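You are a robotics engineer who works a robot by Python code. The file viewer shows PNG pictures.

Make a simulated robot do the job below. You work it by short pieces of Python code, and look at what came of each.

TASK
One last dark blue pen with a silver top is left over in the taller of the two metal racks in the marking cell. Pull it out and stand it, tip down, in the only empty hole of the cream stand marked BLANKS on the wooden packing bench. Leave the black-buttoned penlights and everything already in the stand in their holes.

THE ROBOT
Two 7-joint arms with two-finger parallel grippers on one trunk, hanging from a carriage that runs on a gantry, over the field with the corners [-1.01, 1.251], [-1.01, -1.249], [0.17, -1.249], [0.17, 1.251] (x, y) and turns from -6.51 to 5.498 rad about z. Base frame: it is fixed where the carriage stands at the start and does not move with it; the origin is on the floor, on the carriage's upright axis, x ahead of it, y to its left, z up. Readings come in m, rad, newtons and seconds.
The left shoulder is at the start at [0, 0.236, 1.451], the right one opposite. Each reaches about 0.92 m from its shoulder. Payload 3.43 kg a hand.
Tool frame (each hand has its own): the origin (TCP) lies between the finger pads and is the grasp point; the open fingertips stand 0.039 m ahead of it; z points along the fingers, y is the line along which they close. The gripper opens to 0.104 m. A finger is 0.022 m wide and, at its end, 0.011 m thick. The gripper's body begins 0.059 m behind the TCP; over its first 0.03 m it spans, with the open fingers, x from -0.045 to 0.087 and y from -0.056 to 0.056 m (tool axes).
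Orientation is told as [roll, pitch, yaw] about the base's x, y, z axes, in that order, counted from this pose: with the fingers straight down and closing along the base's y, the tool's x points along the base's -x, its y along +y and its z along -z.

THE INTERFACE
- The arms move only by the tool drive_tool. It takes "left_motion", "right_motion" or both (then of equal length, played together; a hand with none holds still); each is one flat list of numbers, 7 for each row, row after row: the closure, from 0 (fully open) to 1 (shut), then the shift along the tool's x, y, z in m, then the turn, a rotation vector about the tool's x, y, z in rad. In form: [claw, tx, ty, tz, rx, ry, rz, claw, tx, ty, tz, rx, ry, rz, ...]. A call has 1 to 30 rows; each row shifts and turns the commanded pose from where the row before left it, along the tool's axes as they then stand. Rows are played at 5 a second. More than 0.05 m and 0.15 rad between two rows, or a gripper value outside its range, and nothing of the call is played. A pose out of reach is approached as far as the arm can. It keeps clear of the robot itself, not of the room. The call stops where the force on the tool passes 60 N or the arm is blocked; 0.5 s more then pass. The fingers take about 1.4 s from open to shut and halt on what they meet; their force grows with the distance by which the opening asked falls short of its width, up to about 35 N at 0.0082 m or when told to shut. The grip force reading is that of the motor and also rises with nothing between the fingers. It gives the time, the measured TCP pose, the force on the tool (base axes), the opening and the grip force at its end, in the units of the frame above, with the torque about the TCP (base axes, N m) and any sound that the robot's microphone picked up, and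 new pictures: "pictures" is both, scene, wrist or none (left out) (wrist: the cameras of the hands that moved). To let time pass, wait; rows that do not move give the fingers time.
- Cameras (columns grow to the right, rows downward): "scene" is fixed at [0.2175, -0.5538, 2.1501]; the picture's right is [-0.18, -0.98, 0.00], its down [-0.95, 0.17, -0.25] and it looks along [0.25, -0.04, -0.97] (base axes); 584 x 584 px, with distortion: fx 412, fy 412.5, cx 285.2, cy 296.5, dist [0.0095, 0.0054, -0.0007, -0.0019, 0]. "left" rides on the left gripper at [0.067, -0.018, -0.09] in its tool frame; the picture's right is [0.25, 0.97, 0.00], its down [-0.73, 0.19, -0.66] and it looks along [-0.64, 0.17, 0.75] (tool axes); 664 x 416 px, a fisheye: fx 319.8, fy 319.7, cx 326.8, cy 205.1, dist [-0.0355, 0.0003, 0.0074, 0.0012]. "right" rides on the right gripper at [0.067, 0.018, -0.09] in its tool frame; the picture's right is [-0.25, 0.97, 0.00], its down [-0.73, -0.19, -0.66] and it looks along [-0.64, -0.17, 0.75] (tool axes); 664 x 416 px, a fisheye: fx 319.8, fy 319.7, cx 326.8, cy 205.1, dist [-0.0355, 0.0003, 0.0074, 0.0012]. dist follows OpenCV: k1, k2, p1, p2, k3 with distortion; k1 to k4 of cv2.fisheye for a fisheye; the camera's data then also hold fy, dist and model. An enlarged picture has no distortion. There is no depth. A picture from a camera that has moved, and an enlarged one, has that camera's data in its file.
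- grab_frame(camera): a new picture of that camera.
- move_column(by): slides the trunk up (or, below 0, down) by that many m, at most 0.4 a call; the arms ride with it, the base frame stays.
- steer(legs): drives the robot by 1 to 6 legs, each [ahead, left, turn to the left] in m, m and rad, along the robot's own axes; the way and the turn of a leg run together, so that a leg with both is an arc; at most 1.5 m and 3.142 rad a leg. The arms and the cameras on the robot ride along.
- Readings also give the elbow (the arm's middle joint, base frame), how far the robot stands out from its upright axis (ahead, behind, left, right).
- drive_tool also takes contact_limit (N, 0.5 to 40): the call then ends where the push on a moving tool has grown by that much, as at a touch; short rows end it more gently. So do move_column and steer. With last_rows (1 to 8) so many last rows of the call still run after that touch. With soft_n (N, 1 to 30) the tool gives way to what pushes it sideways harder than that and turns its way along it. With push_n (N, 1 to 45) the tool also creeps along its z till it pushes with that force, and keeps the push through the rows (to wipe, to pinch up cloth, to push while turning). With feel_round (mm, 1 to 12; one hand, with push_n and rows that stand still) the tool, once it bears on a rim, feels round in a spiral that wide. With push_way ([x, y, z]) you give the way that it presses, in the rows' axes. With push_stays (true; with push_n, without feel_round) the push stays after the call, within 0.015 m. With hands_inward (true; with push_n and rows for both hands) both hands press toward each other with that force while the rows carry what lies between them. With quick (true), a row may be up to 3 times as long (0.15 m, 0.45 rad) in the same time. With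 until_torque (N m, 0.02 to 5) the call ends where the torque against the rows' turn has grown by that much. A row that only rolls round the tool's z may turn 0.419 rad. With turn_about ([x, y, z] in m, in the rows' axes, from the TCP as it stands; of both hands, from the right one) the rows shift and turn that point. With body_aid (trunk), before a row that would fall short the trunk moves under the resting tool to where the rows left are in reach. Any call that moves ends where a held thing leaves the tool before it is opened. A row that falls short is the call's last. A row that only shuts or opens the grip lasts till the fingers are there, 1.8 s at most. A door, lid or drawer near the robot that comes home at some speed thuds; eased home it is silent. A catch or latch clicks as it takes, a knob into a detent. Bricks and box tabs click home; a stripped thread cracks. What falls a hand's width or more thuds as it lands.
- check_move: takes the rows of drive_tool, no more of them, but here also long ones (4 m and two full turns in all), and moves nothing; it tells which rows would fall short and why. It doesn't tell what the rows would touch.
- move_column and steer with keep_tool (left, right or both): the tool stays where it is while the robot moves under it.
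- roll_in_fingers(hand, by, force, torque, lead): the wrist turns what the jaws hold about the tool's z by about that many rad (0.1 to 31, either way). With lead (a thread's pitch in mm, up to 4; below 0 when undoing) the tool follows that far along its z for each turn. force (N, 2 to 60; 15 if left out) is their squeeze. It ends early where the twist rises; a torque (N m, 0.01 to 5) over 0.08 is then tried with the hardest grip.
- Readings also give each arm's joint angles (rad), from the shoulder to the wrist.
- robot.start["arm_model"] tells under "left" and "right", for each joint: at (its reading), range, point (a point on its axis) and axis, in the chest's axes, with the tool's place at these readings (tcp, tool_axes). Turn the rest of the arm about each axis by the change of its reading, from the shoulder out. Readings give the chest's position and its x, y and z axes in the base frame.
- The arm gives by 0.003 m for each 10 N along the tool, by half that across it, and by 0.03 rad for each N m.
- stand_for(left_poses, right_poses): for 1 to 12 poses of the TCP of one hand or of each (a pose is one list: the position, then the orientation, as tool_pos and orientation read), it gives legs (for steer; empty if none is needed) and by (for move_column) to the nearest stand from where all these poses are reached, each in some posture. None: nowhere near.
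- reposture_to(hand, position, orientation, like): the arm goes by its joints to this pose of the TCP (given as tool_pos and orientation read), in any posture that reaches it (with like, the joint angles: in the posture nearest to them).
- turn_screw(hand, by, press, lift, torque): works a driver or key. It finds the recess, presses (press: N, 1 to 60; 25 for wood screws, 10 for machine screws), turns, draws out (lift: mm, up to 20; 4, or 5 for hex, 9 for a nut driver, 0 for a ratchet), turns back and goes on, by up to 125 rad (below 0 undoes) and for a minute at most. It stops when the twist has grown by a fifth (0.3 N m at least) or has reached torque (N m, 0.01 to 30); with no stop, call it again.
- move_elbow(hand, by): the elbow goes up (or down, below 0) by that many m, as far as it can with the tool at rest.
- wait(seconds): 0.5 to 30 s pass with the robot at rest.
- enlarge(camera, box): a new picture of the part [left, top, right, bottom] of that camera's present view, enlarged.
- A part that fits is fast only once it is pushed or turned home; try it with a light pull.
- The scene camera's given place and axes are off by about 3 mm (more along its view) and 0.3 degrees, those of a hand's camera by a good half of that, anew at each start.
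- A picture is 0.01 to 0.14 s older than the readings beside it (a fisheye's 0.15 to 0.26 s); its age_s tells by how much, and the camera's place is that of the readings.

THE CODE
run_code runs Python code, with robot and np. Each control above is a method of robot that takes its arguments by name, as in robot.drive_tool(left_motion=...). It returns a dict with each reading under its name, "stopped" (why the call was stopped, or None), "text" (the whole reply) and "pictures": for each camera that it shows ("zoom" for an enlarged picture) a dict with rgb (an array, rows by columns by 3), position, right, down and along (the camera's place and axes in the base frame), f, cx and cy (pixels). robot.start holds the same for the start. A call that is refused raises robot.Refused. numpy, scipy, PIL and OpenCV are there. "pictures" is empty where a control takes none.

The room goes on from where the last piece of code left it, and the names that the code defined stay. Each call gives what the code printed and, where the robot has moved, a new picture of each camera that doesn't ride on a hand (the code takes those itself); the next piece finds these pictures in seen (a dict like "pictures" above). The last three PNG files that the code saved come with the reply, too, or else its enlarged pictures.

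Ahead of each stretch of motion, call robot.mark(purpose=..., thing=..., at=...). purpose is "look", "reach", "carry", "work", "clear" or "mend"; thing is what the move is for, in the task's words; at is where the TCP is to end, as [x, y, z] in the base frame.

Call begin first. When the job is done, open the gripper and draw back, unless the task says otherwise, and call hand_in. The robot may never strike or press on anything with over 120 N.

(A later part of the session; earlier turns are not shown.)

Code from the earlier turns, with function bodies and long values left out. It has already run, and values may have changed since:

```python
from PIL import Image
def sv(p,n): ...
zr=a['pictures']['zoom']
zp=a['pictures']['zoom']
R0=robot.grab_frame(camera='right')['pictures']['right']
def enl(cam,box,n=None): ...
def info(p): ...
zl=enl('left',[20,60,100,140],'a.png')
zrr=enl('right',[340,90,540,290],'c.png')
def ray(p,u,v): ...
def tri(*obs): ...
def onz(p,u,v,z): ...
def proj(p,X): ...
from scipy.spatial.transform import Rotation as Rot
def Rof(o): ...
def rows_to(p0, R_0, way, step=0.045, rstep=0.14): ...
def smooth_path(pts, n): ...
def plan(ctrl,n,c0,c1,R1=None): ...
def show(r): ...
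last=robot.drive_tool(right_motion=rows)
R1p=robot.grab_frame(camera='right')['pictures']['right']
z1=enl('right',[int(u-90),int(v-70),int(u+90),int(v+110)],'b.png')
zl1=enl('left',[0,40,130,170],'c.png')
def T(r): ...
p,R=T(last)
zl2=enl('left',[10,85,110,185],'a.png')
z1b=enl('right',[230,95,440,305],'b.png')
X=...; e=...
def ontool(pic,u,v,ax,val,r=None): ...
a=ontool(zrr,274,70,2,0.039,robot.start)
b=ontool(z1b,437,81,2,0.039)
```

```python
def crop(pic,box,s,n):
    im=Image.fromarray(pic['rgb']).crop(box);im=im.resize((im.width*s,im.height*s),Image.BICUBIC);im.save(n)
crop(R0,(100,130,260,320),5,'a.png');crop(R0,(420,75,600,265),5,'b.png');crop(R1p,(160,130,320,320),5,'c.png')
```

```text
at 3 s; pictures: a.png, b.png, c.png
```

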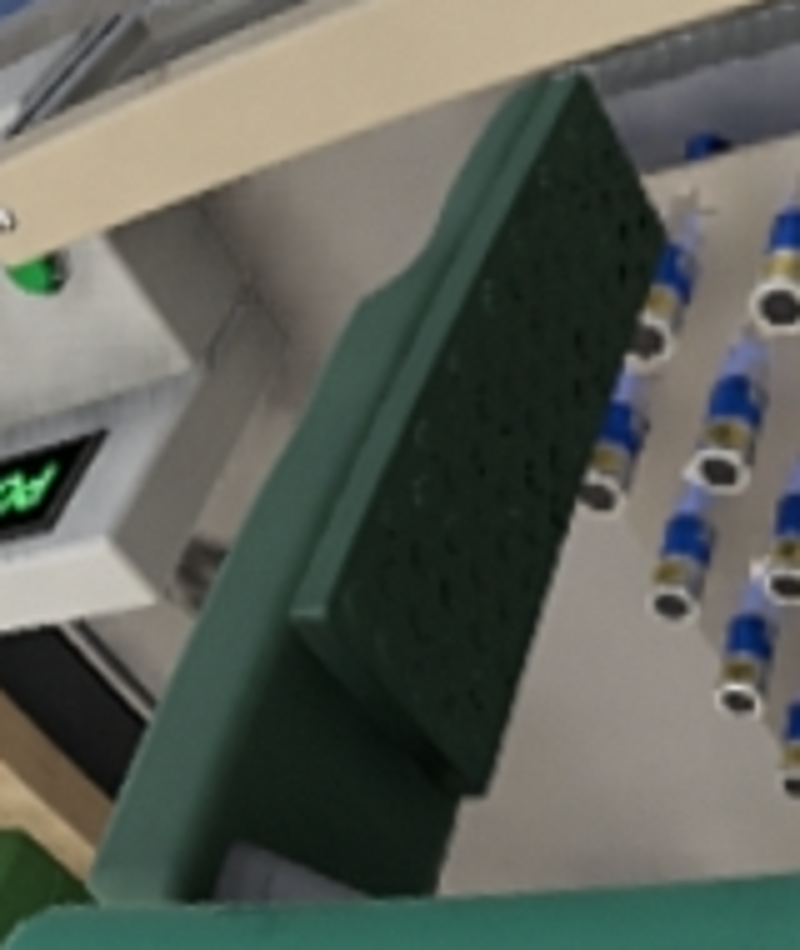

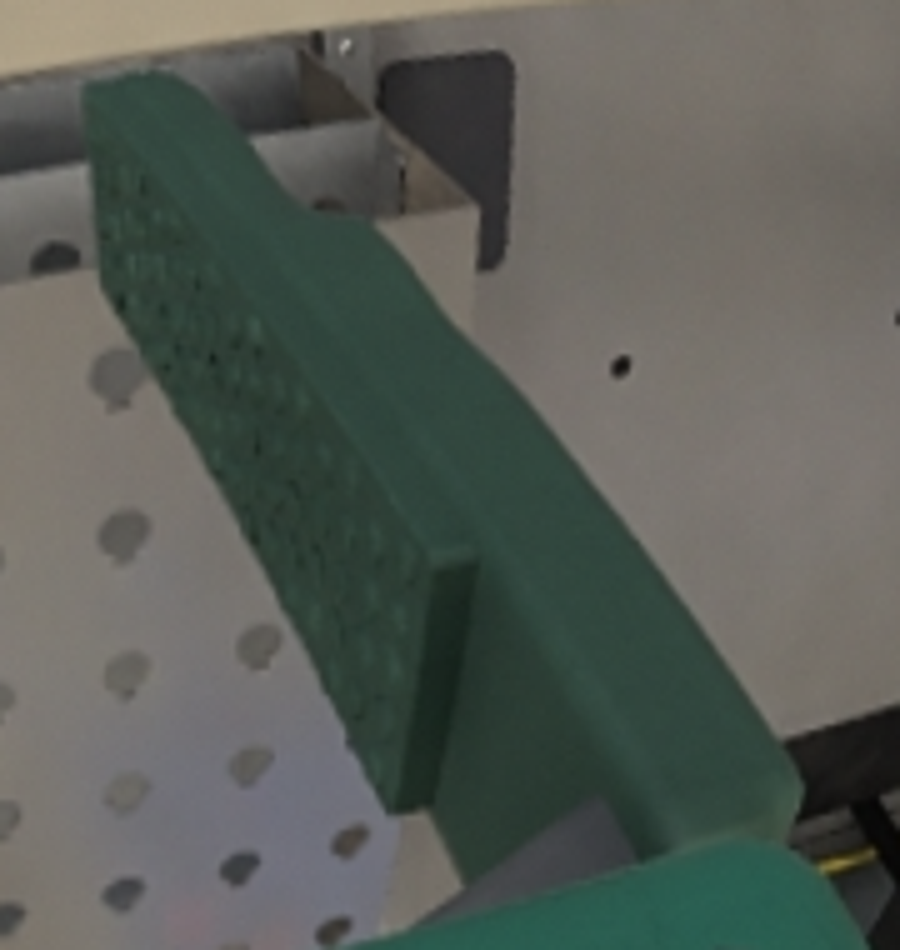

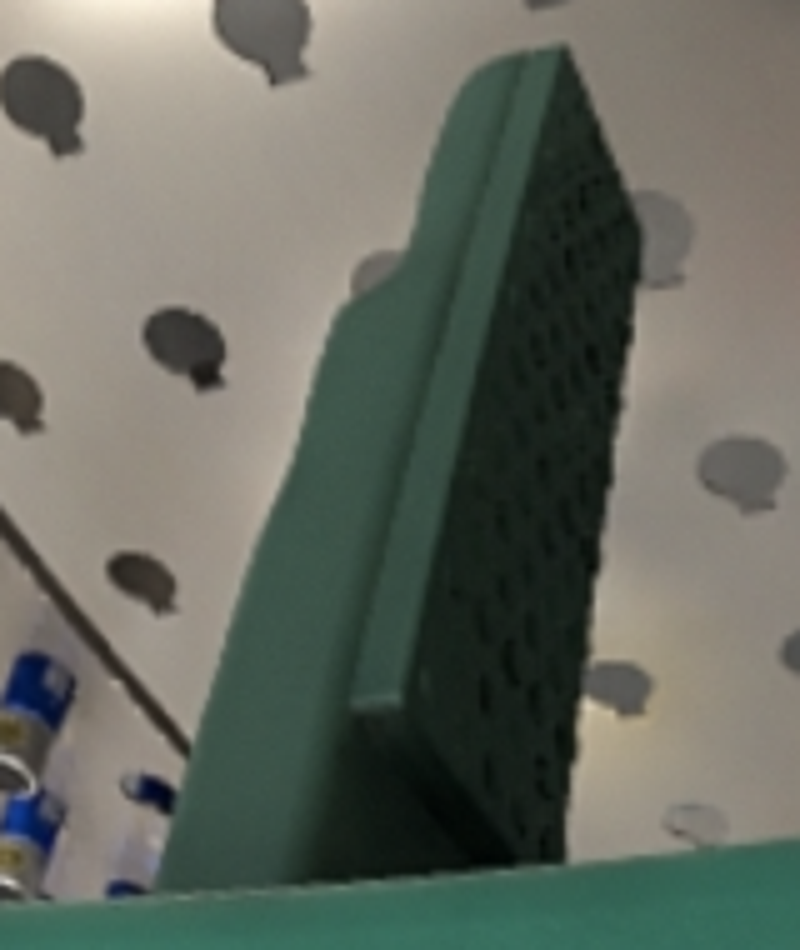

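```python
from scipy.optimize import least_squares
rS=robot.start;r1=last
def c2(box,s,u,v): return (box[0]+(u+.5)/s-.5,box[1]+(v+.5)/s-.5)
A=(100,130);B=(420,75)
# (pic,reading,u,v,side,xsign,front?,state)
fobs=[(R0,rS,*c2(A,5,582,68),-1,1,1,0),(R0,rS,*c2(A,5,668,235),-1,-1,1,0),(R0,rS,*c2(A,5,325,614),-1,1,0,0),(R0,rS,*c2(A,5,485,797),-1,-1,0,0),
(zrr,rS,273,68,1,1,1,0),(zrr,rS,275,187,1,-1,1,0),(zrr,rS,486,337,1,1,0,0),(zrr,rS,459,482,1,-1,0,0),
(z1b,r1,146,153,-1,1,1,1),(z1b,r1,195,268,-1,-1,1,1),(z1b,r1,46,549,-1,1,0,1),(z1b,r1,436,81,1,1,1,1),(z1b,r1,533,463,1,1,0,1)]
def camtool(pic,r):
    p,R=T(r);return R.T@(pic['position']-p),R.T@np.stack([pic['right'],pic['down'],pic['along']],1)
def projt(pic,r,q,dc=np.zeros(3),dr=np.zeros(3)):
    c,M=camtool(pic,r);M=Rot.from_rotvec(dr).as_matrix()@M
    d=dict(pic);d.update(position=c+dc,right=M[:,0],down=M[:,1],along=M[:,2]);return proj(d,q)
def res(x):
    dc=x[:3];dr=x[3:6];hw,b,Lp=x[6:9];zz=x[9:]
    o=[]
    for pic,r,u,v,s,xs,fr,k in fobs:
        q=np.array([xs*hw,s*(r['right_opening']/2+b),zz[k]-(0 if fr else Lp)])
        o+=list((projt(pic,r,q,dc,dr)-[u,v])/pic['f']/0.002)
    return np.r_[o,dc/0.0017,dr/0.003,(zz[0]-0.039)/0.001]
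s=least_squares(res,np.r_[np.zeros(6),0.011,0.001,0.07,0.039,0.032],x_scale=0.001);print(s.x,s.fun)
```

```text
[-0.001  -0.0004 -0.0008  0.0026 -0.0006  0.0053  0.0105  0.0007  0.0687
  0.0393  0.028 ] [-0.5029  1.1132 -0.4444  1.2234 -3.0984  0.592  -2.6238  0.5363  0.2459
 -0.5837  0.3184 -0.7933 -1.945  -1.0151 -2.5986  0.6359  1.9658 -0.6965
  1.7239 -0.4623  1.6365 -0.6663  2.5026 -0.1807  2.3484  1.0482 -0.5614
 -0.2544 -0.4734  0.8514 -0.2028  1.761   0.2785]
at 3 s; pictures: none, as the robot has not moved
```

```python
p,R=T(last)
tgt=[p[0]+0.0015,p[1]-0.0021,1.000]
rows=plan([[tgt[0],tgt[1],1.03],tgt],6,0.62,0.78,Rof([0,0,0]))
robot.mark(purpose='reach',thing='dark blue pen with a silver top',at=[tgt[0],tgt[1],0.988])
last=robot.drive_tool(right_motion=rows);show(last);r2=last
R2p=robot.grab_frame(camera='right')['pictures']['right'];sv(R2p,'a.png')
z2=enl('right',[240,100,450,310],'b.png')
zl3=enl('left',[10,65,110,165],'c.png')
```

```text
stopped None
clock 4.4
right_tool_pos [0.5252, -0.1983, 0.9992]
right_orientation [-0.003, -0.002, 0.0]
right_force [0.5, 0.6, 0.1]
right_moment [-0.01, -0.01, 0.03]
right_opening 0.0235
right_gripper_force 0.1
left_tool_pos [0.474, 0.0525, 1.1039]
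chest position [-0.0003, -0.0007, 1.4498]
robot x, y, heading [0.0004, 0.0009, 0.002]
right_joint angles [-0.07, 0.038, 0.756, 0.911, 2.421, 2.107, 2.491]
at 4 s; pictures: scene, a.png, b.png, c.png
```

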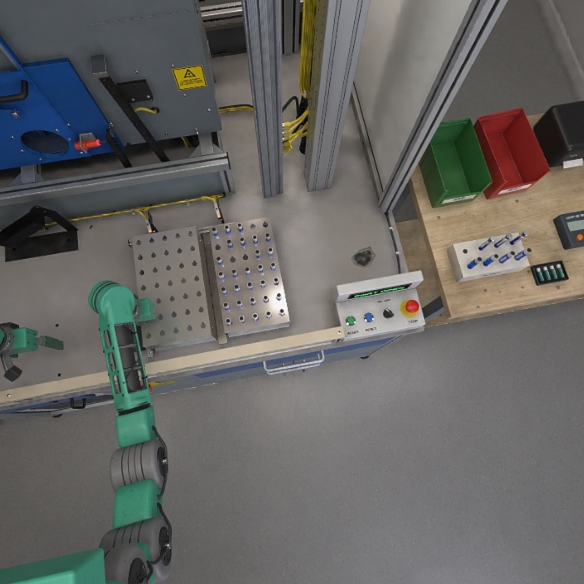

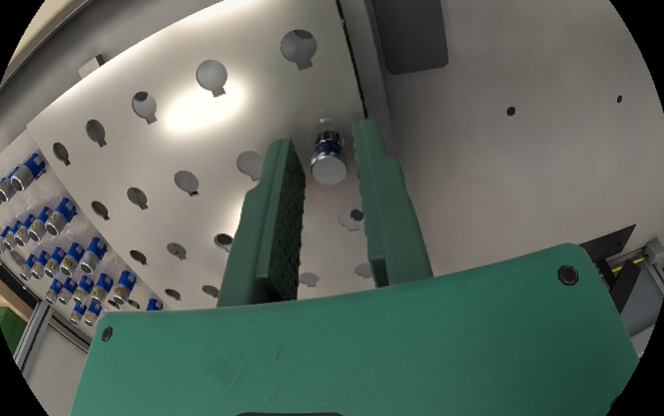

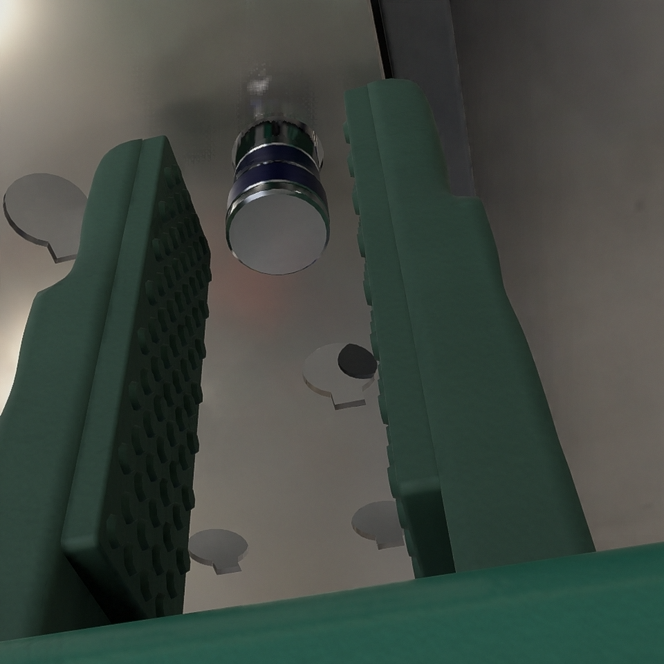

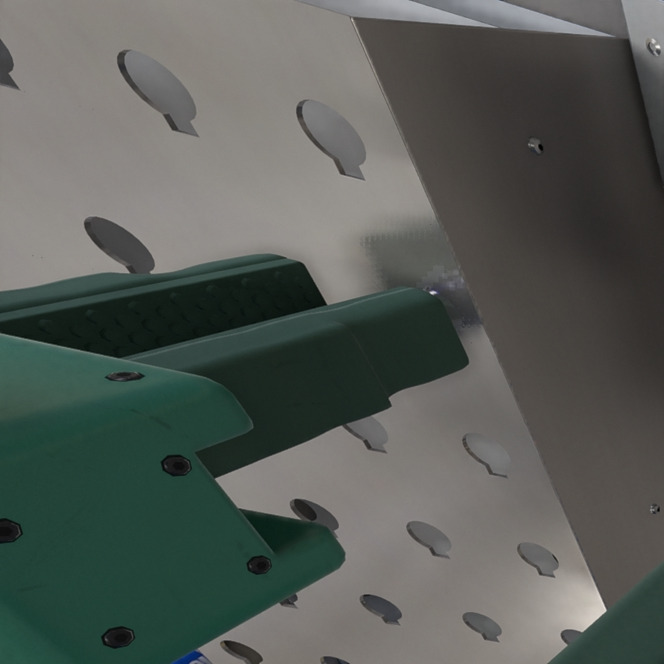

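```python
p,R=T(last)
for o in [((z2,345,91),(zl3,397,287)),((z2,165,135),(zl3,303,262))]:
    X,e=tri(*o);print(X,e,R.T@(X-p))
fobs+=[(z2,r2,165,135,-1,1,1,2),(z2,r2,211,252,-1,-1,1,2),(z2,r2,97,545,-1,1,0,2),(z2,r2,345,91,1,1,1,2),(z2,r2,400,489,1,1,0,2)]
s=least_squares(res,np.r_[np.zeros(6),0.011,0.001,0.07,0.039,0.032,0.03],x_scale=0.001);print(s.x,s.fun)
for o in [((z2,277,233),(z1,340,314)),((z2,277,233),(zl,342,375))]:
    X,e=tri(*o);print('top',X,e,R.T@(X-p))
print('h31',tri((z2,340,371),(z1,399,477)),tri((z2,340,371),(zl,501,517)))
for uv in [(165,135),(211,252),(345,91)]:print(ontool(z2,*uv,2,0.023))
```

```text
[ 0.5119 -0.1862  0.979 ] [0.0011, 0.0011] [0.0133 0.0122 0.0201]
[ 0.5124 -0.2112  0.9774] [0.0015, 0.0015] [ 0.0128 -0.0128  0.0218]
[-0.0012  0.0005 -0.0003  0.0051 -0.0004  0.0098  0.0104  0.0008  0.0681
  0.0391  0.028   0.0218] [-1.8426  2.7737 -1.5409  2.547  -4.4661  1.0699 -3.9988  0.5067  0.0842
 -0.3512  0.5232 -0.6009 -4.1028 -1.3439 -3.8315  0.1615  0.2557  0.5517
  0.3963  0.4245 -1.546  -1.0615  1.5361  0.4107 -0.9746  0.293   4.3705
 -2.6129  4.0728 -1.1958  2.1796 -0.3871  4.0295 -2.7493  4.6261  2.5792
 -0.6937  0.2769 -0.1763  1.6882 -0.124   3.2539  0.1037]
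top [ 0.5241 -0.1977  0.9916] [0.0005, 0.0005] [0.0011 0.0006 0.0076]
top [ 0.527  -0.1991  0.985 ] [0.0013, 0.0013] [-0.0018 -0.0007  0.0142]
h31 (array([ 0.5698, -0.1977,  0.9711]), [0.0005, 0.0005]) (array([ 0.5745, -0.1988,  0.9642]), [0.0013, 0.0013])
[ 0.0106 -0.0134  0.023 ]
[-0.0101 -0.0131  0.023 ]
[0.0107 0.0121 0.023 ]
at 4 s; pictures: none, as the robot has not moved
```

```python
for z in [0.960,0.964,0.968,0.972]:
    a=onz(R2p,298,46,z);b=onz(R2p,95,131.5,z);c=onz(R2p,351,218,z)
    sa=onz(zr,92.5,440,z);sb=onz(zr,225,416.5,z);sc=onz(zr,81.5,336,z)
    print(z,np.linalg.norm(a-b),np.linalg.norm(sa-sb),np.linalg.norm(a-c),np.linalg.norm(sa-sc),(a+c)/2)
for z in [0.982,0.985,0.988,0.991]:
    print(z,np.linalg.norm(onz(z2,224.5,233,z)-onz(z2,330.5,233,z)),np.linalg.norm(onz(z1,296,314,z)-onz(z1,384.5,314,z)),onz(z2,277,233,z))
for z in [0.978,0.968,0.958,0.950]:print(z,proj(zl3,[0.5124,-0.2112,z]))
```

```text
0.96 0.12032277704982425 0.11941501698342365 0.0976111695404066 0.09749653533654262 [ 0.531 -0.2    0.96 ]
0.964 0.11659761367366862 0.1190136556961925 0.09458915190757665 0.09716884342716851 [ 0.5287 -0.1994  0.964 ]
0.968 0.11287245029751314 0.11861229440896152 0.09156713427474672 0.09684115151779442 [ 0.5264 -0.1989  0.968 ]
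0.972 0.10914728692135754 0.11821093312173044 0.08854511664191682 0.0965134596084203 [ 0.5242 -0.1983  0.972 ]
0.982 0.015104903527137845 0.014803324114633363 [ 0.5306 -0.1998  0.982 ]
0.985 0.014682191674699308 0.01452918848288092 [ 0.5285 -0.1993  0.985 ]
0.988 0.014259479822260744 0.01425505285112845 [ 0.5265 -0.1988  0.988 ]
0.991 0.013836767969822207 0.013980917219375978 [ 0.5245 -0.1983  0.991 ]
0.978 [301.4213 267.9542]
0.968 [335.7029 260.8523]
0.958 [367.4688 254.2716]
0.95 [391.2509 249.3448]
at 4 s; pictures: none, as the robot has not moved
```

```python
p,R=T(last)
tgt=p+[0.0018,-0.0003,-0.013]
P,u=smooth_path([p,tgt],4)
rows=rows_to(p,R,[(P[i],R,0.825) for i in range(4)]+[(P[-1],R,1.0)])
robot.mark(purpose='reach',thing='dark blue pen with a silver top',at=[float(x) for x in tgt])
last=robot.drive_tool(right_motion=rows);show(last);r3=last
z3=enl('right',[240,100,450,310],'b.png')
zl4=enl('left',[10,65,110,165],'c.png')
```

```text
stopped None
clock 6.3
right_tool_pos [0.5282, -0.1992, 0.9869]
right_orientation [-0.003, -0.002, 0.0]
right_force [-0.3, -0.2, 0.2]
right_moment [0.0, -0.02, 0.0]
right_opening 0.0152
right_gripper_force 35.0
left_tool_pos [0.4739, 0.0526, 1.1039]
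chest position [-0.0004, -0.0007, 1.4498]
robot x, y, heading [0.0004, 0.0009, 0.002]
right_joint angles [-0.07, 0.059, 0.719, 0.897, 2.445, 2.061, 2.517]
at 6 s; pictures: scene, b.png, c.png
```

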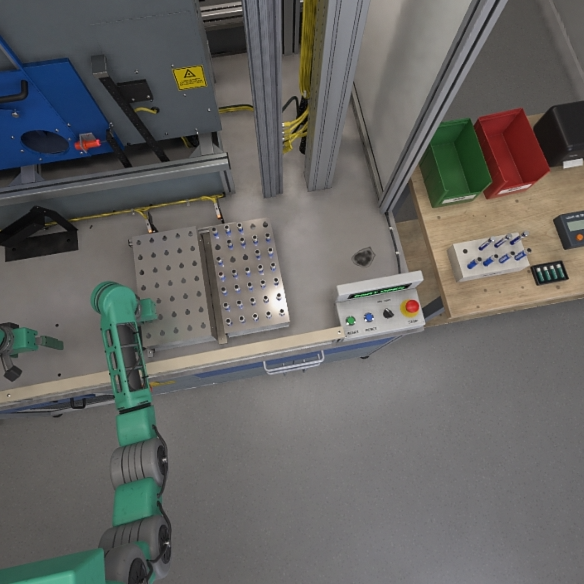

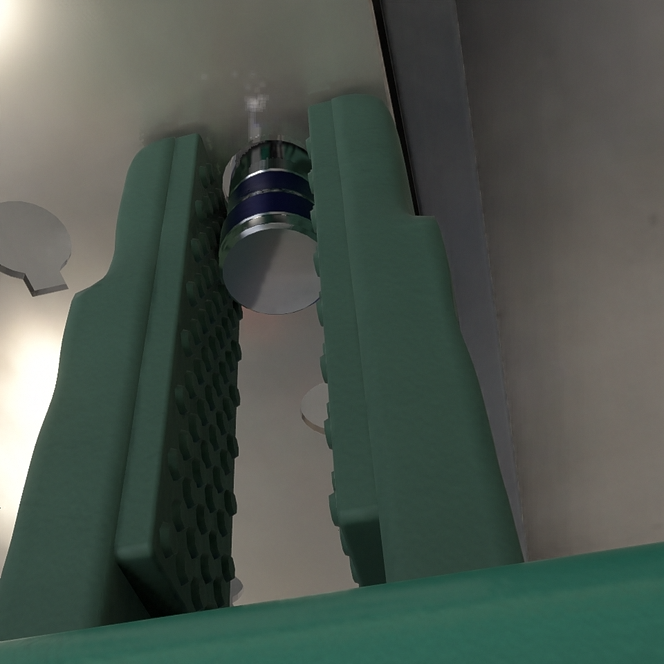

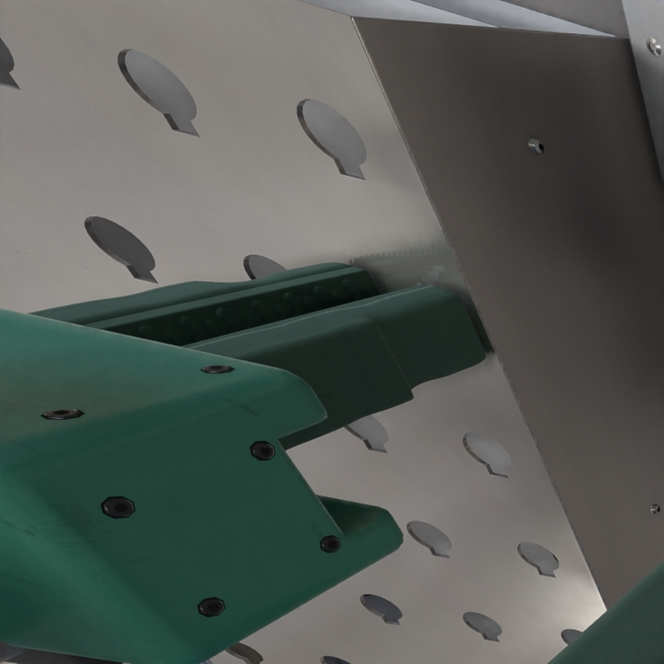

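```python
p,R=T(last)
top=[float(p[0]),float(p[1]),1.18]
robot.mark(purpose='work',thing='dark blue pen with a silver top',at=top)
rows=rows_to(p,R,[(p+[0,0,0.005*(i+1)],R,1.0) for i in range(4)])
last=robot.drive_tool(right_motion=rows,contact_limit=8);show(last)
if last['stopped'] is None and np.linalg.norm(last['right_force'])<4:
    last=robot.drive_tool(right_motion=plan([top],12,1,1));show(last)
r4=last
R4p=robot.grab_frame(camera='right')['pictures']['right']
L4p=robot.grab_frame(camera='left')['pictures']['left'];sv(L4p,'a.png')
z4=enl('right',[240,30,420,210],'b.png')
zl5=enl('left',[0,90,120,210],'c.png')
```

```text
stopped None
clock 7.7
right_tool_pos [0.5259, -0.1977, 1.0057]
right_orientation [-0.003, -0.002, 0.0]
right_force [0.1, -0.6, -0.5]
right_moment [0.0, 0.02, 0.0]
right_opening 0.0152
right_gripper_force 34.8
left_tool_pos [0.474, 0.0527, 1.1038]
chest position [-0.0008, 0.0007, 1.4515]
robot x, y, heading [0.0004, 0.0009, 0.002]
right_joint angles [-0.072, 0.038, 0.775, 0.894, 2.417, 2.11, 2.489]
stopped None
clock 10.4
right_tool_pos [0.5291, -0.2019, 1.1816]
right_orientation [-0.001, -0.002, 0.0]
right_force [-0.7, -0.1, -0.4]
right_moment [0.0, 0.03, -0.01]
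right_opening 0.0152
right_gripper_force 34.6
left_tool_pos [0.4739, 0.0527, 1.1039]
chest position [-0.0007, -0.0002, 1.4539]
robot x, y, heading [0.0004, 0.0009, 0.002]
right_joint angles [-0.063, 0.035, 1.21, 0.749, 2.037, 2.646, 2.101]
at 10 s; pictures: scene, a.png, b.png, c.png
```

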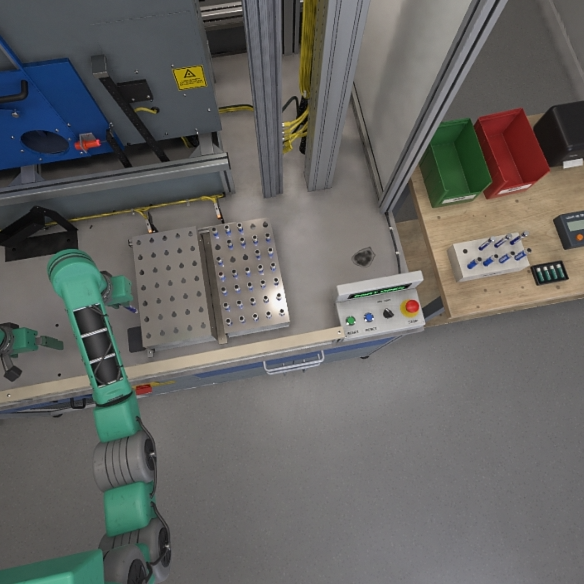

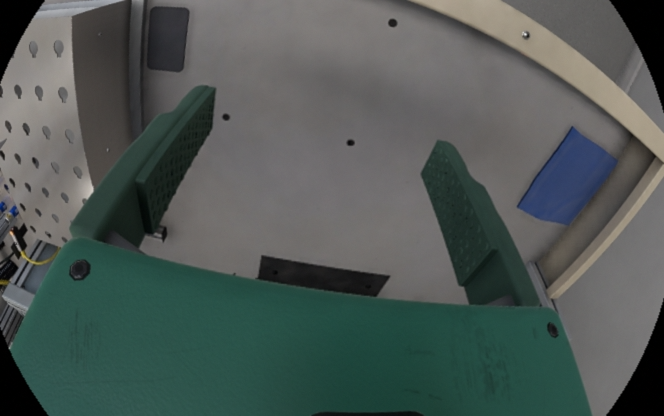

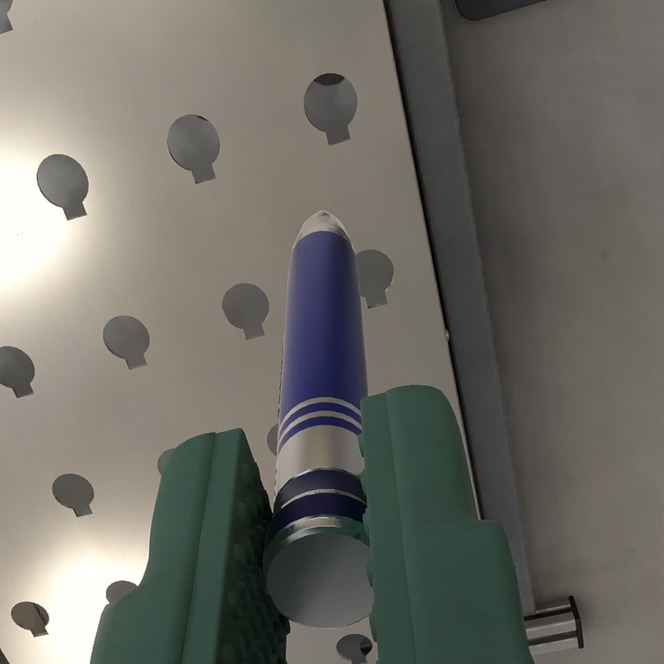

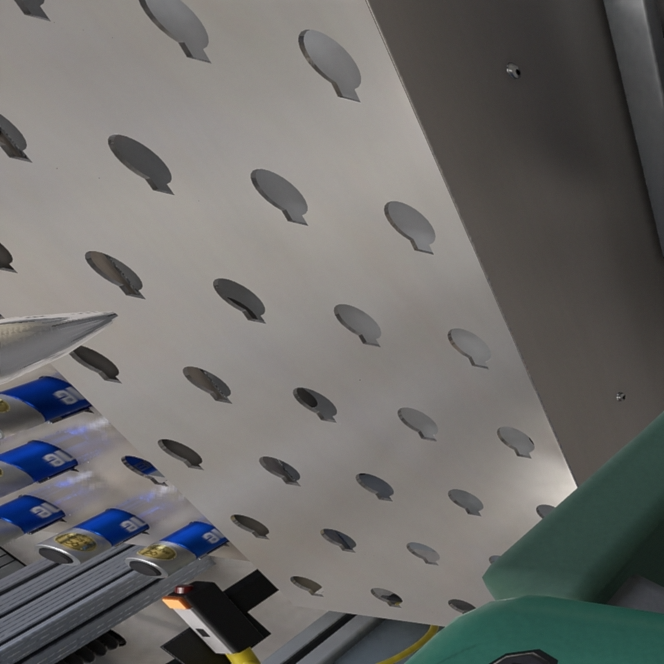

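```python
zs4=enl('scene',[105,280,165,340],'a.png')
z4b=enl('right',[298,65,358,125],'b.png')
p,R=T(last)
X,e=tri((z4,323,212),(zl5,117,315));print(X,e,R.T@(X-p),proj(zs4,X),proj(z4b,X))
print('top',ontool(z4,320,581,2,0.001))
print('own hole',onz(z4,371,272,0.9635),onz(z4,246,306,0.9635))
print(robot.stand_for(right_poses=[[0.564,-1.178,1.04,0,0,0],[0.564,-1.178,1.18,0,0,0]])['text'])
```

```text
[ 0.5305 -0.203   1.0444] [0.0012, 0.0012] [-0.0011 -0.001   0.1372] [326.6569 300.6625] [323.8593 154.0259]
top [ 0.0011 -0.0006  0.001 ]
own hole [ 0.5775 -0.1992  0.9635] [ 0.578  -0.2392  0.9635]
legs: [[0.1668, -0.6, 0.0]]
by: 0.0
at 10 s; pictures: scene, a.png, b.png
```

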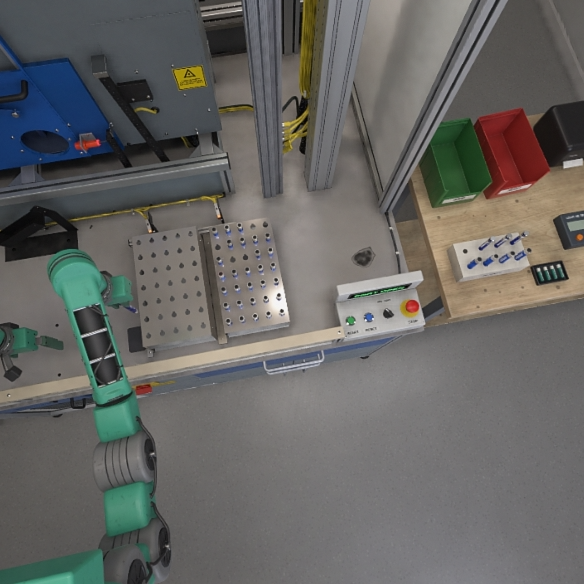

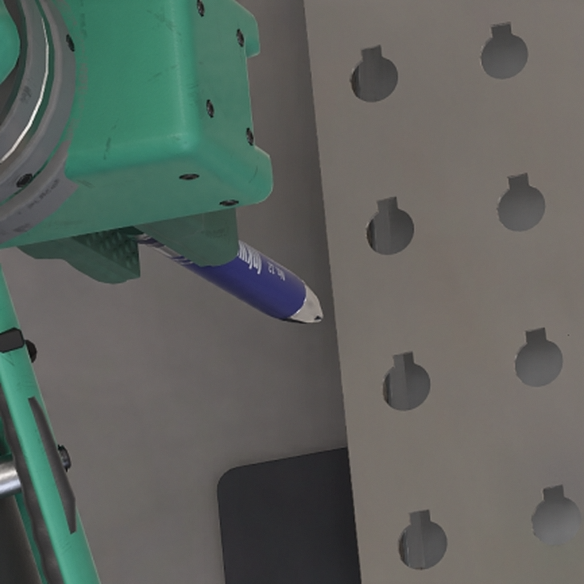

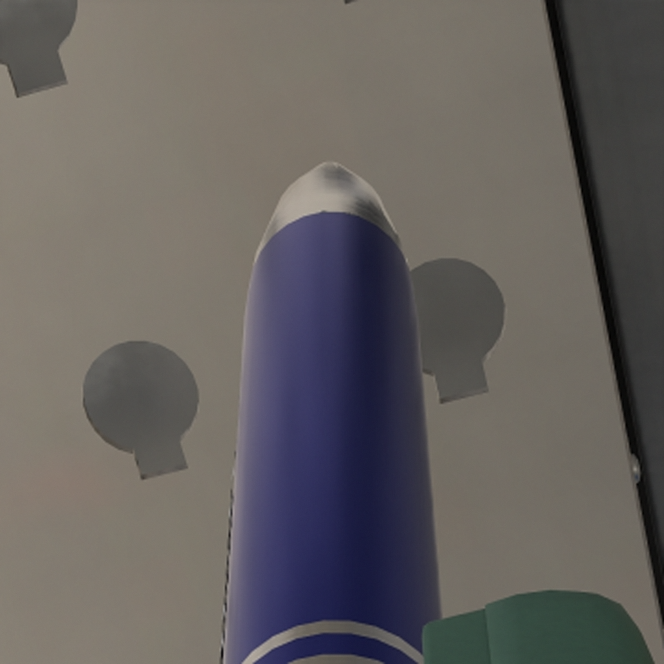

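```python
robot.mark(purpose='carry',thing='dark blue pen with a silver top',at=[0.565,-1.178,1.042])
last=robot.steer(legs=[[0.034,-0.972,0.0]]);show(last);r5=last
R5p=robot.grab_frame(camera='right')['pictures']['right'];sv(R5p,'a.png')
L5p=robot.grab_frame(camera='left')['pictures']['left']
z5=enl('right',[240,0,420,180],'b.png')
zl6=enl('left',[0,60,120,180],'c.png')
```

```text
stopped stopped in leg 1: the held thing left the tool; the commanded pose is now the measured one
clock 12.8
right_tool_pos [0.5315, -0.2577, 1.1815]
right_orientation [-0.003, -0.002, 0.0]
right_force [0.8, 0.1, 0.9]
right_moment [-0.01, 0.02, -0.01]
right_opening 0.0001
right_gripper_force 34.4
left_tool_pos [0.4746, -0.0001, 1.1069]
chest position [0.0034, -0.054, 1.454]
robot x, y, heading [-0.0003, -0.0568, 0.005]
right_joint angles [-0.063, 0.037, 1.208, 0.75, 2.039, 2.646, 2.101]
at 13 s; pictures: scene, a.png, b.png, c.png
```

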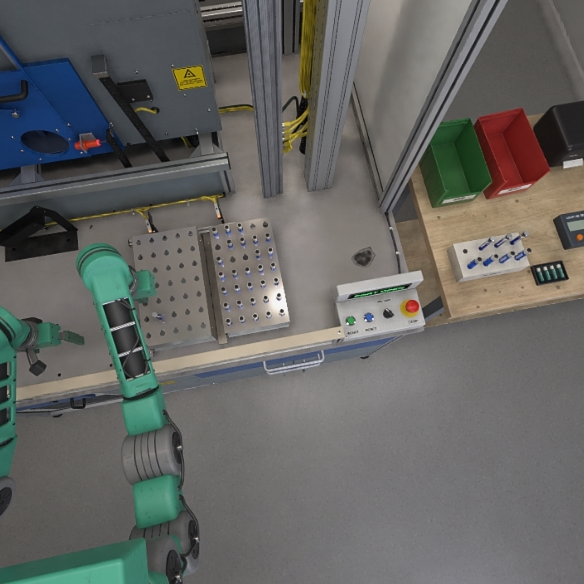

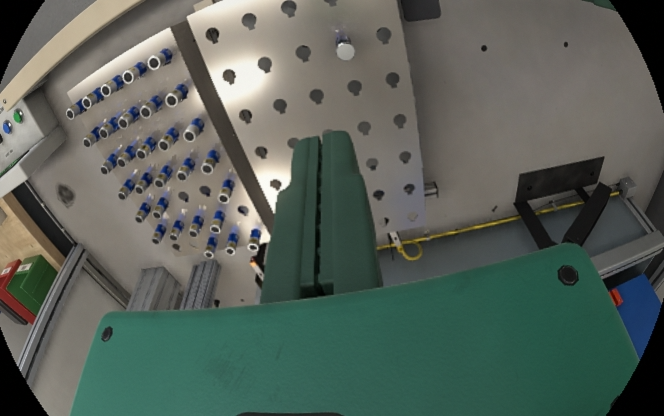

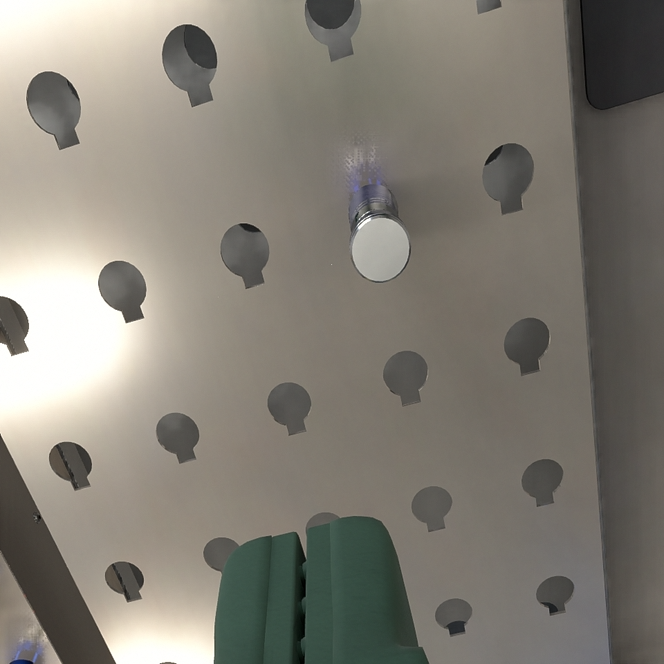

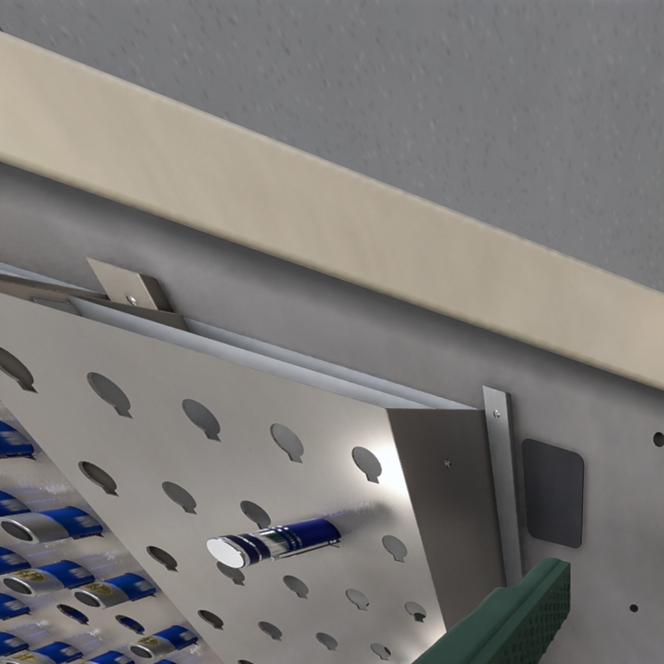

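```python
print(last['text'])
zs5=enl('scene',[130,290,190,350],'a.png')
z5b=enl('right',[305,10,385,90],'b.png')
zl7=enl('left',[20,80,100,160],'c.png')
```

```text
clock: 12.8
left_tool_pos: [0.4746, -0.0001, 1.1069]
left_orientation: [-0.001, 0.0, 0.0]
left_force: [-0.1, 0.6, 0.6]
left_moment: [-0.02, -0.04, -0.02]
left_opening: 0.1039
left_gripper_force: 0.1
left_joint angles: [-0.368, 0.267, 0.265, 1.525, 1.857, 2.85, 2.225]
left_elbow: [0.1498, 0.1245, 1.1765]
right_tool_pos: [0.5315, -0.2577, 1.1815]
right_orientation: [-0.003, -0.002, 0.0]
right_force: [0.8, 0.1, 0.9]
right_moment: [-0.01, 0.02, -0.01]
right_opening: 0.0001
right_gripper_force: 34.4
right_joint angles: [-0.063, 0.037, 1.208, 0.75, 2.039, 2.646, 2.101]
right_elbow: [0.1719, -0.2815, 1.2751]
trunk travel left (down, up): [-0.466, 0.174]
robot x, y, heading: [-0.0003, -0.0568, 0.005]
stands out: [0.591, 0.094, 0.328, 0.311]
chest position: [0.0034, -0.054, 1.454]
chest axes: [[1.0, 0.0, 0.0], [0.0, 1.0, 0.0], [0.0, 0.0, 1.0]]
stopped in leg 1: the held thing left the tool; the commanded pose is now the measured one
at 13 s; pictures: a.png, b.png, c.png
```

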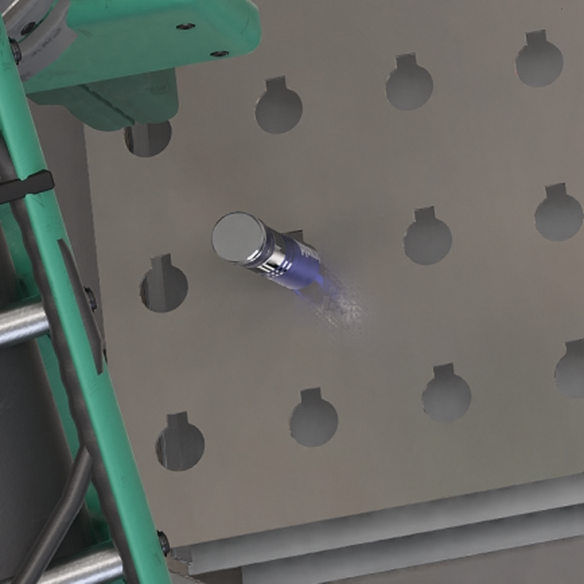

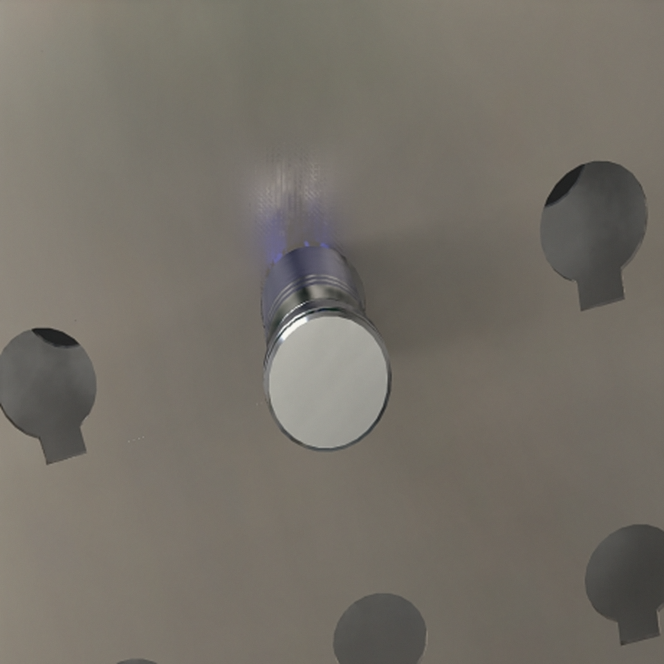

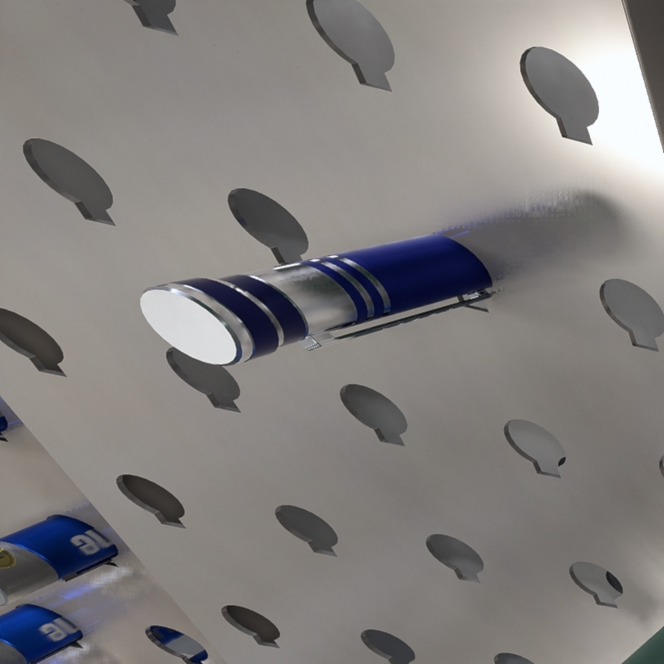

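```python
p,R=T(last)
for o in [((z5b,328,383),(zl7,189,326)),((z5b,328,383),(zs5,237,237)),((zl7,189,326),(zs5,237,237))]:
    X,e=tri(*o);print('top',X,e,R.T@(X-p))
print('h21',tri((z5b,594,222),(zl7,560,87)),tri((zs5,164,289),(zl7,560,87)))
print('h22 from right cam',(onz(z5b,594,222,0.9635)+onz(z5b,47,383,0.9635))/2, onz(z5b,328,383,1.03))
print('old top',ontool(z3,272,270,2,0.001,r3),ontool(z4,320,581,2,0.001,r4))
print('old top far edge',ontool(z3,272,314,2,0.001,r3),ontool(z4,320,628,2,0.001,r4))
for uv in [(308,103),(385,98),(416,215),(438,217),(460,350),(524,562),(340,515)]:print(uv,ontool(z3,*uv,0,0.011,r3))
for uv in [(200,133),(153,553)]:print(uv,ontool(z3,*uv,0,0.011,r3))
print('barrel',ontool(z4,284,350,0,0)-ontool(z4,365,350,0,0),ontool(z4,324,350,0,0))
print('barrel',ontool(z4,287,280,0,0)-ontool(z4,358,280,0,0),ontool(z4,324,280,0,0))
print('clip',ontool(zl7,490,293,0,-0.003))
```

```text
top [ 0.5238 -0.2399  1.0193] [0.0012, 0.0012] [0.0081 0.0183 0.1621]
top [ 0.5204 -0.2393  1.0269] [0.0026, 0.0026] [0.0114 0.0189 0.1545]
top [ 0.5202 -0.2374  1.0211] [0.0009, 0.0009] [0.0116 0.0208 0.1603]
h21 (array([ 0.5039, -0.2024,  0.9591]), [0.0249, 0.0249]) (array([ 0.5   , -0.2008,  0.9633]), [0.0221, 0.0221])
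h22 from right cam [ 0.5284 -0.2394  0.9635] [ 0.5223 -0.2395  1.03  ]
old top [ 0.0017 -0.0004  0.001 ] [ 0.0011 -0.0006  0.001 ]
old top far edge [-0.0052 -0.0022  0.001 ] [-0.0055 -0.0024  0.001 ]
(308, 103) [0.011  0.0071 0.0239]
(385, 98) [0.011  0.0173 0.0202]
(416, 215) [ 0.011   0.018  -0.0073]
(438, 217) [ 0.011   0.0202 -0.0085]
(460, 350) [ 0.011   0.0192 -0.0292]
(524, 562) [ 0.011   0.0202 -0.0517]
(340, 515) [ 0.011   0.0074 -0.0451]
(200, 133) [ 0.011  -0.0081  0.0227]
(153, 553) [ 0.011  -0.008  -0.0459]
barrel [ 0.     -0.0137  0.0077] [0.     0.0552 0.0682]
barrel [ 0.     -0.0137  0.0091] [0.     0.0554 0.0985]
clip [-0.003   0.0187  0.2275]
at 13 s; pictures: none, as the robot has not moved
```

```python
Z=0.9635
hl=(onz(zl7,633,311,Z)+onz(zl7,268,222,Z))/2; hl2=(onz(zl7,351,31,Z)+onz(zl7,374,408,Z))/2
hs=(onz(zs5,164,289,Z)+onz(zs5,427.5,241,Z))/2; hs2=(onz(zs5,279,110,Z)+onz(zs5,314,423,Z))/2
hr=(onz(z5b,594,222,Z)+onz(z5b,47,383,Z))/2
print(hl,hl2,hs,hs2,hr)
def shifted(pic,h):
    d=dict(pic);d['position']=pic['position']-h;return d
A_=shifted(zl7,hl);B_=shifted(zs5,hs);C_=shifted(z5b,hr)
X,e=tri((A_,189,326),(B_,237,237),(C_,328,383));print('top rel. hole',X,e)
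# barrel axis from the left view, on plane y=0
def ony(p,u,v,y):
    o,d=ray(p,u,v);return o+d*(y-o[1])/d[1]
def cylres(x):
    a=np.array([x[0],x[1],0]);t=X;ax=(t-a)/np.linalg.norm(t-a);o=[]
    for pic,u,v in [(A_,430,237),(A_,370,248),(A_,330,256),(A_,480,290),(A_,390,313),(B_,290,289),(B_,268,278),(B_,310,247),(B_,285,235)]:
        c,d=ray(pic,u,v);n=np.cross(d,ax);n/=np.linalg.norm(n);o.append(abs(n@(a-c))-x[2])
    return np.array(o)*1000
s2=least_squares(cylres,[0,0,0.007],x_scale=0.001);print(s2.x,s2.fun)
z5c=enl('left',[38,100,98,160],'a.png')
```

```text
[ 0.5253 -0.2365  0.9635] [ 0.5248 -0.2559  0.9635] [ 0.523  -0.2381  0.9635] [ 0.5229 -0.2382  0.9635] [ 0.5284 -0.2394  0.9635]
top rel. hole [-0.0042  0.      0.0585] [0.0004, 0.0003, 0.0001]
[-0.0007 -0.0006  0.0065] [-0.3712 -0.0834 -0.0244 -0.1074 -0.4985  0.3844  0.1527  0.3486  0.1992]
at 13 s; pictures: a.png
```

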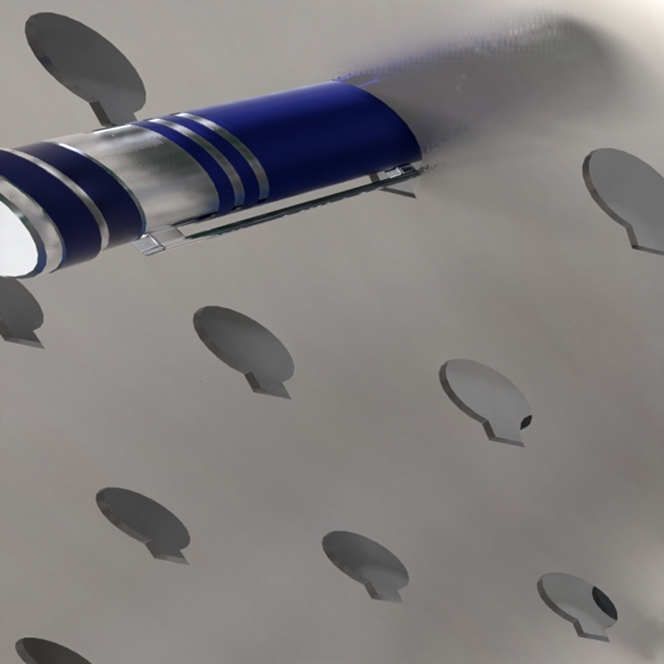

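```python
cl=onz(A_,492,293,0.0)-[-0.0007,-0.0006,0];print('clip',cl,np.arctan2(cl[1],cl[0]))
axis=np.array([-0.0035,0.0006,0.0585]);axis/=np.linalg.norm(axis)
def Ralign(zdir,yaw):
    Rb=Rof([0,0,yaw]);v=np.cross(Rb[:,2],zdir);return Rot.from_rotvec(v/np.linalg.norm(v)*np.arcsin(np.linalg.norm(v))).as_matrix()@Rb
yaw=float(np.clip(np.arctan2(cl[1],cl[0]),0.2,0.6))
Rg=Ralign(-axis,yaw)
ptop=np.array([0.5275-0.0042,-0.2394,1.022])
pre=ptop+axis*0.042
rows=plan([ptop+axis*0.1,pre],9,0.95,0.69,Rg)
for i in range(9): rows[7*i]=float(max(0.69,0.93-0.06*i))
print(robot.check_move(right_motion=rows+[0.7,0,0,0.068,0,0,0])['text'])
robot.mark(purpose='mend',thing='dark blue pen with a silver top',at=[float(x) for x in ptop-axis*0.025])
last=robot.drive_tool(right_motion=rows);show(last);r6=last
R6p=robot.grab_frame(camera='right')['pictures']['right'];sv(R6p,'a.png')
z6=enl('right',[240,40,420,220],'b.png')
zl8=enl('left',[5,90,105,190],'c.png')
```

```text
clip [0.0052 0.0066 0.    ] 0.9061004999487859
every row is in reach
stopped None
clock 15.1
right_tool_pos [0.5193, -0.2383, 1.0624]
right_orientation [-0.042, -0.044, 0.6]
right_force [0.8, 0.1, -0.1]
right_moment [0.0, -0.01, 0.0]
right_opening 0.0321
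right_gripper_force 0.1
left_tool_pos [0.4747, -0.0, 1.1069]
chest position [0.0035, -0.0539, 1.454]
robot x, y, heading [-0.0003, -0.0568, 0.005]
right_joint angles [-0.106, -0.093, 0.981, 0.934, 2.347, 2.204, 1.864]
at 15 s; pictures: scene, a.png, b.png, c.png
```

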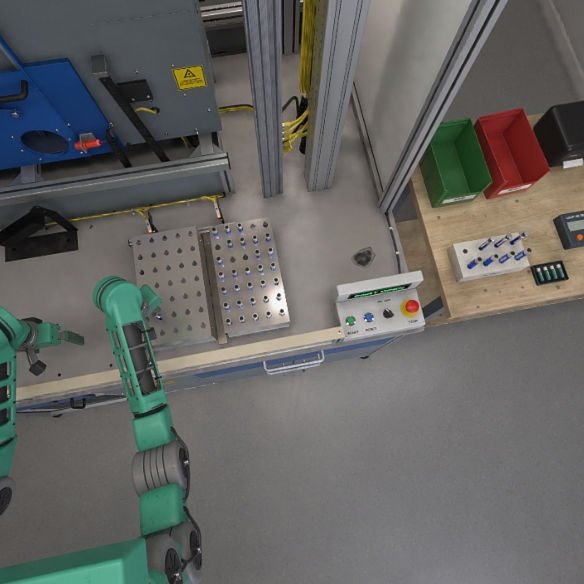

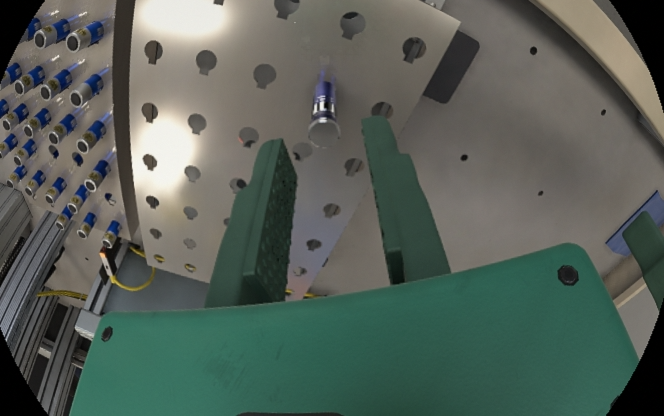

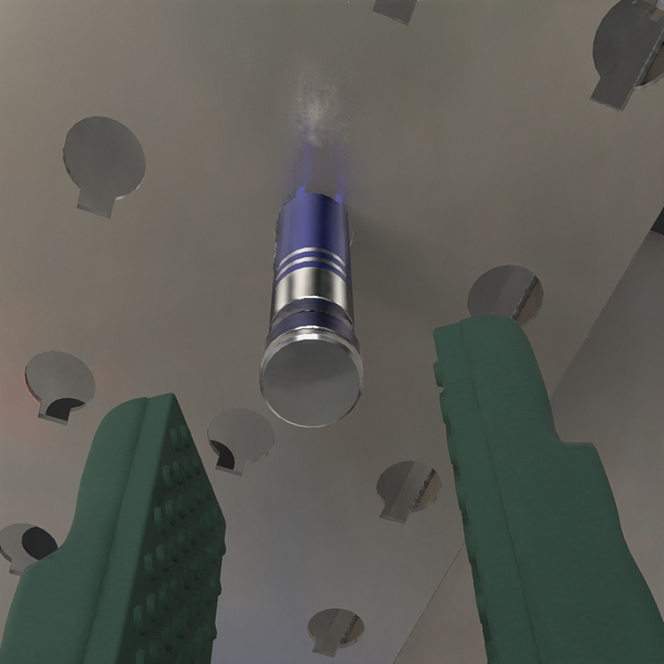

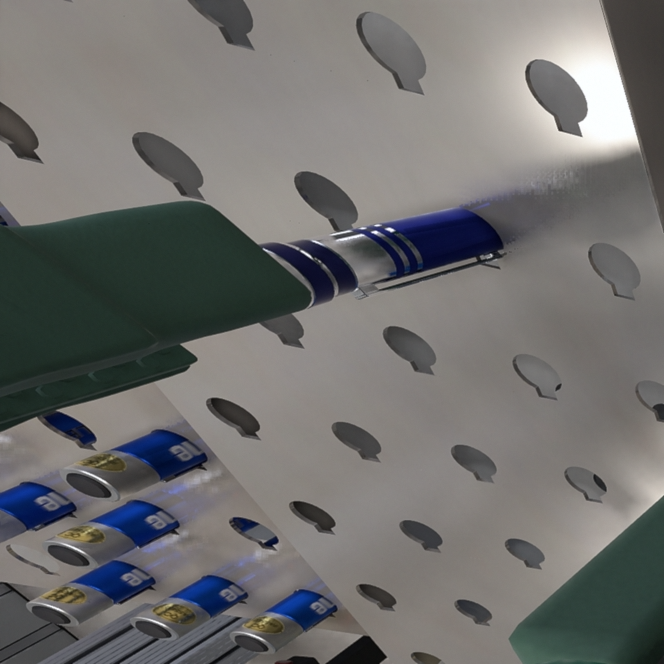

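```python
p,R=T(last)
for z in [1.018,1.020,1.022,1.024]:
    X=onz(z6,311,384,z);print(z,R.T@(X-p),np.linalg.norm(onz(z6,259,384,z)-onz(z6,363.5,384,z)))
for z in [0.9595,0.9615,0.9635,0.9655]:
    a=onz(z6,104,160,z);b=onz(z6,506,297,z);print(z,np.linalg.norm(a-b),R.T@((a+b)/2-p))
for uv in [(173,392),(226,520),(433,329)]:print(ontool(z6,*uv,2,0.027))
```

```text
1.018 [-0.0041 -0.0009  0.0447] 0.015185786652774966
1.02 [-0.0031 -0.0006  0.0426] 0.014951979314010155
1.022 [-0.002  -0.0003  0.0406] 0.014718171975245381
1.024 [-0.0009 -0.      0.0385] 0.014484364636480543
0.9595 0.07967033450715268 [-0.0041 -0.0006  0.1033]
0.9615 0.07882457724062238 [-0.0033 -0.0004  0.1012]
0.9635 0.07797881997409209 [-0.0026 -0.0002  0.0992]
0.9655 0.07713306270756182 [-0.0018  0.      0.0972]
[ 0.0085 -0.0156  0.027 ]
[-0.0122 -0.0153  0.027 ]
[0.0085 0.0179 0.027 ]
at 15 s; pictures: none, as the robot has not moved
```

```python
def rel(d,n,c0,c1,ctrl=None):
    P,u=smooth_path([[0,0,0]]+(ctrl or [])+[d],n);I=np.eye(3)
    return rows_to(np.zeros(3),I,[(P[i],I,c0+(c1-c0)*u[i]) for i in range(n)])
rows=rel([-0.003,-0.0004,0.069],7,0.70,0.77,[[-0.003,-0.0004,0.02]])+[1,0,0,0,0,0,0]
last=robot.drive_tool(right_motion=rows);show(last);r7=last
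z7=enl('right',[240,100,450,310],'b.png')
zl9=enl('left',[5,70,105,170],'c.png')
```

```text
stopped None
clock 17.9
right_tool_pos [0.5275, -0.2368, 0.9945]
right_orientation [-0.041, -0.042, 0.601]
right_force [1.3, 0.2, -1.1]
right_moment [-0.01, -0.02, 0.02]
right_opening 0.0153
right_gripper_force 34.9
left_tool_pos [0.4748, -0.0002, 1.1069]
chest position [0.0035, -0.054, 1.454]
robot x, y, heading [-0.0003, -0.0568, 0.005]
right_joint angles [-0.106, -0.019, 0.806, 0.894, 2.47, 1.99, 1.99]
at 18 s; pictures: scene, b.png, c.png
```

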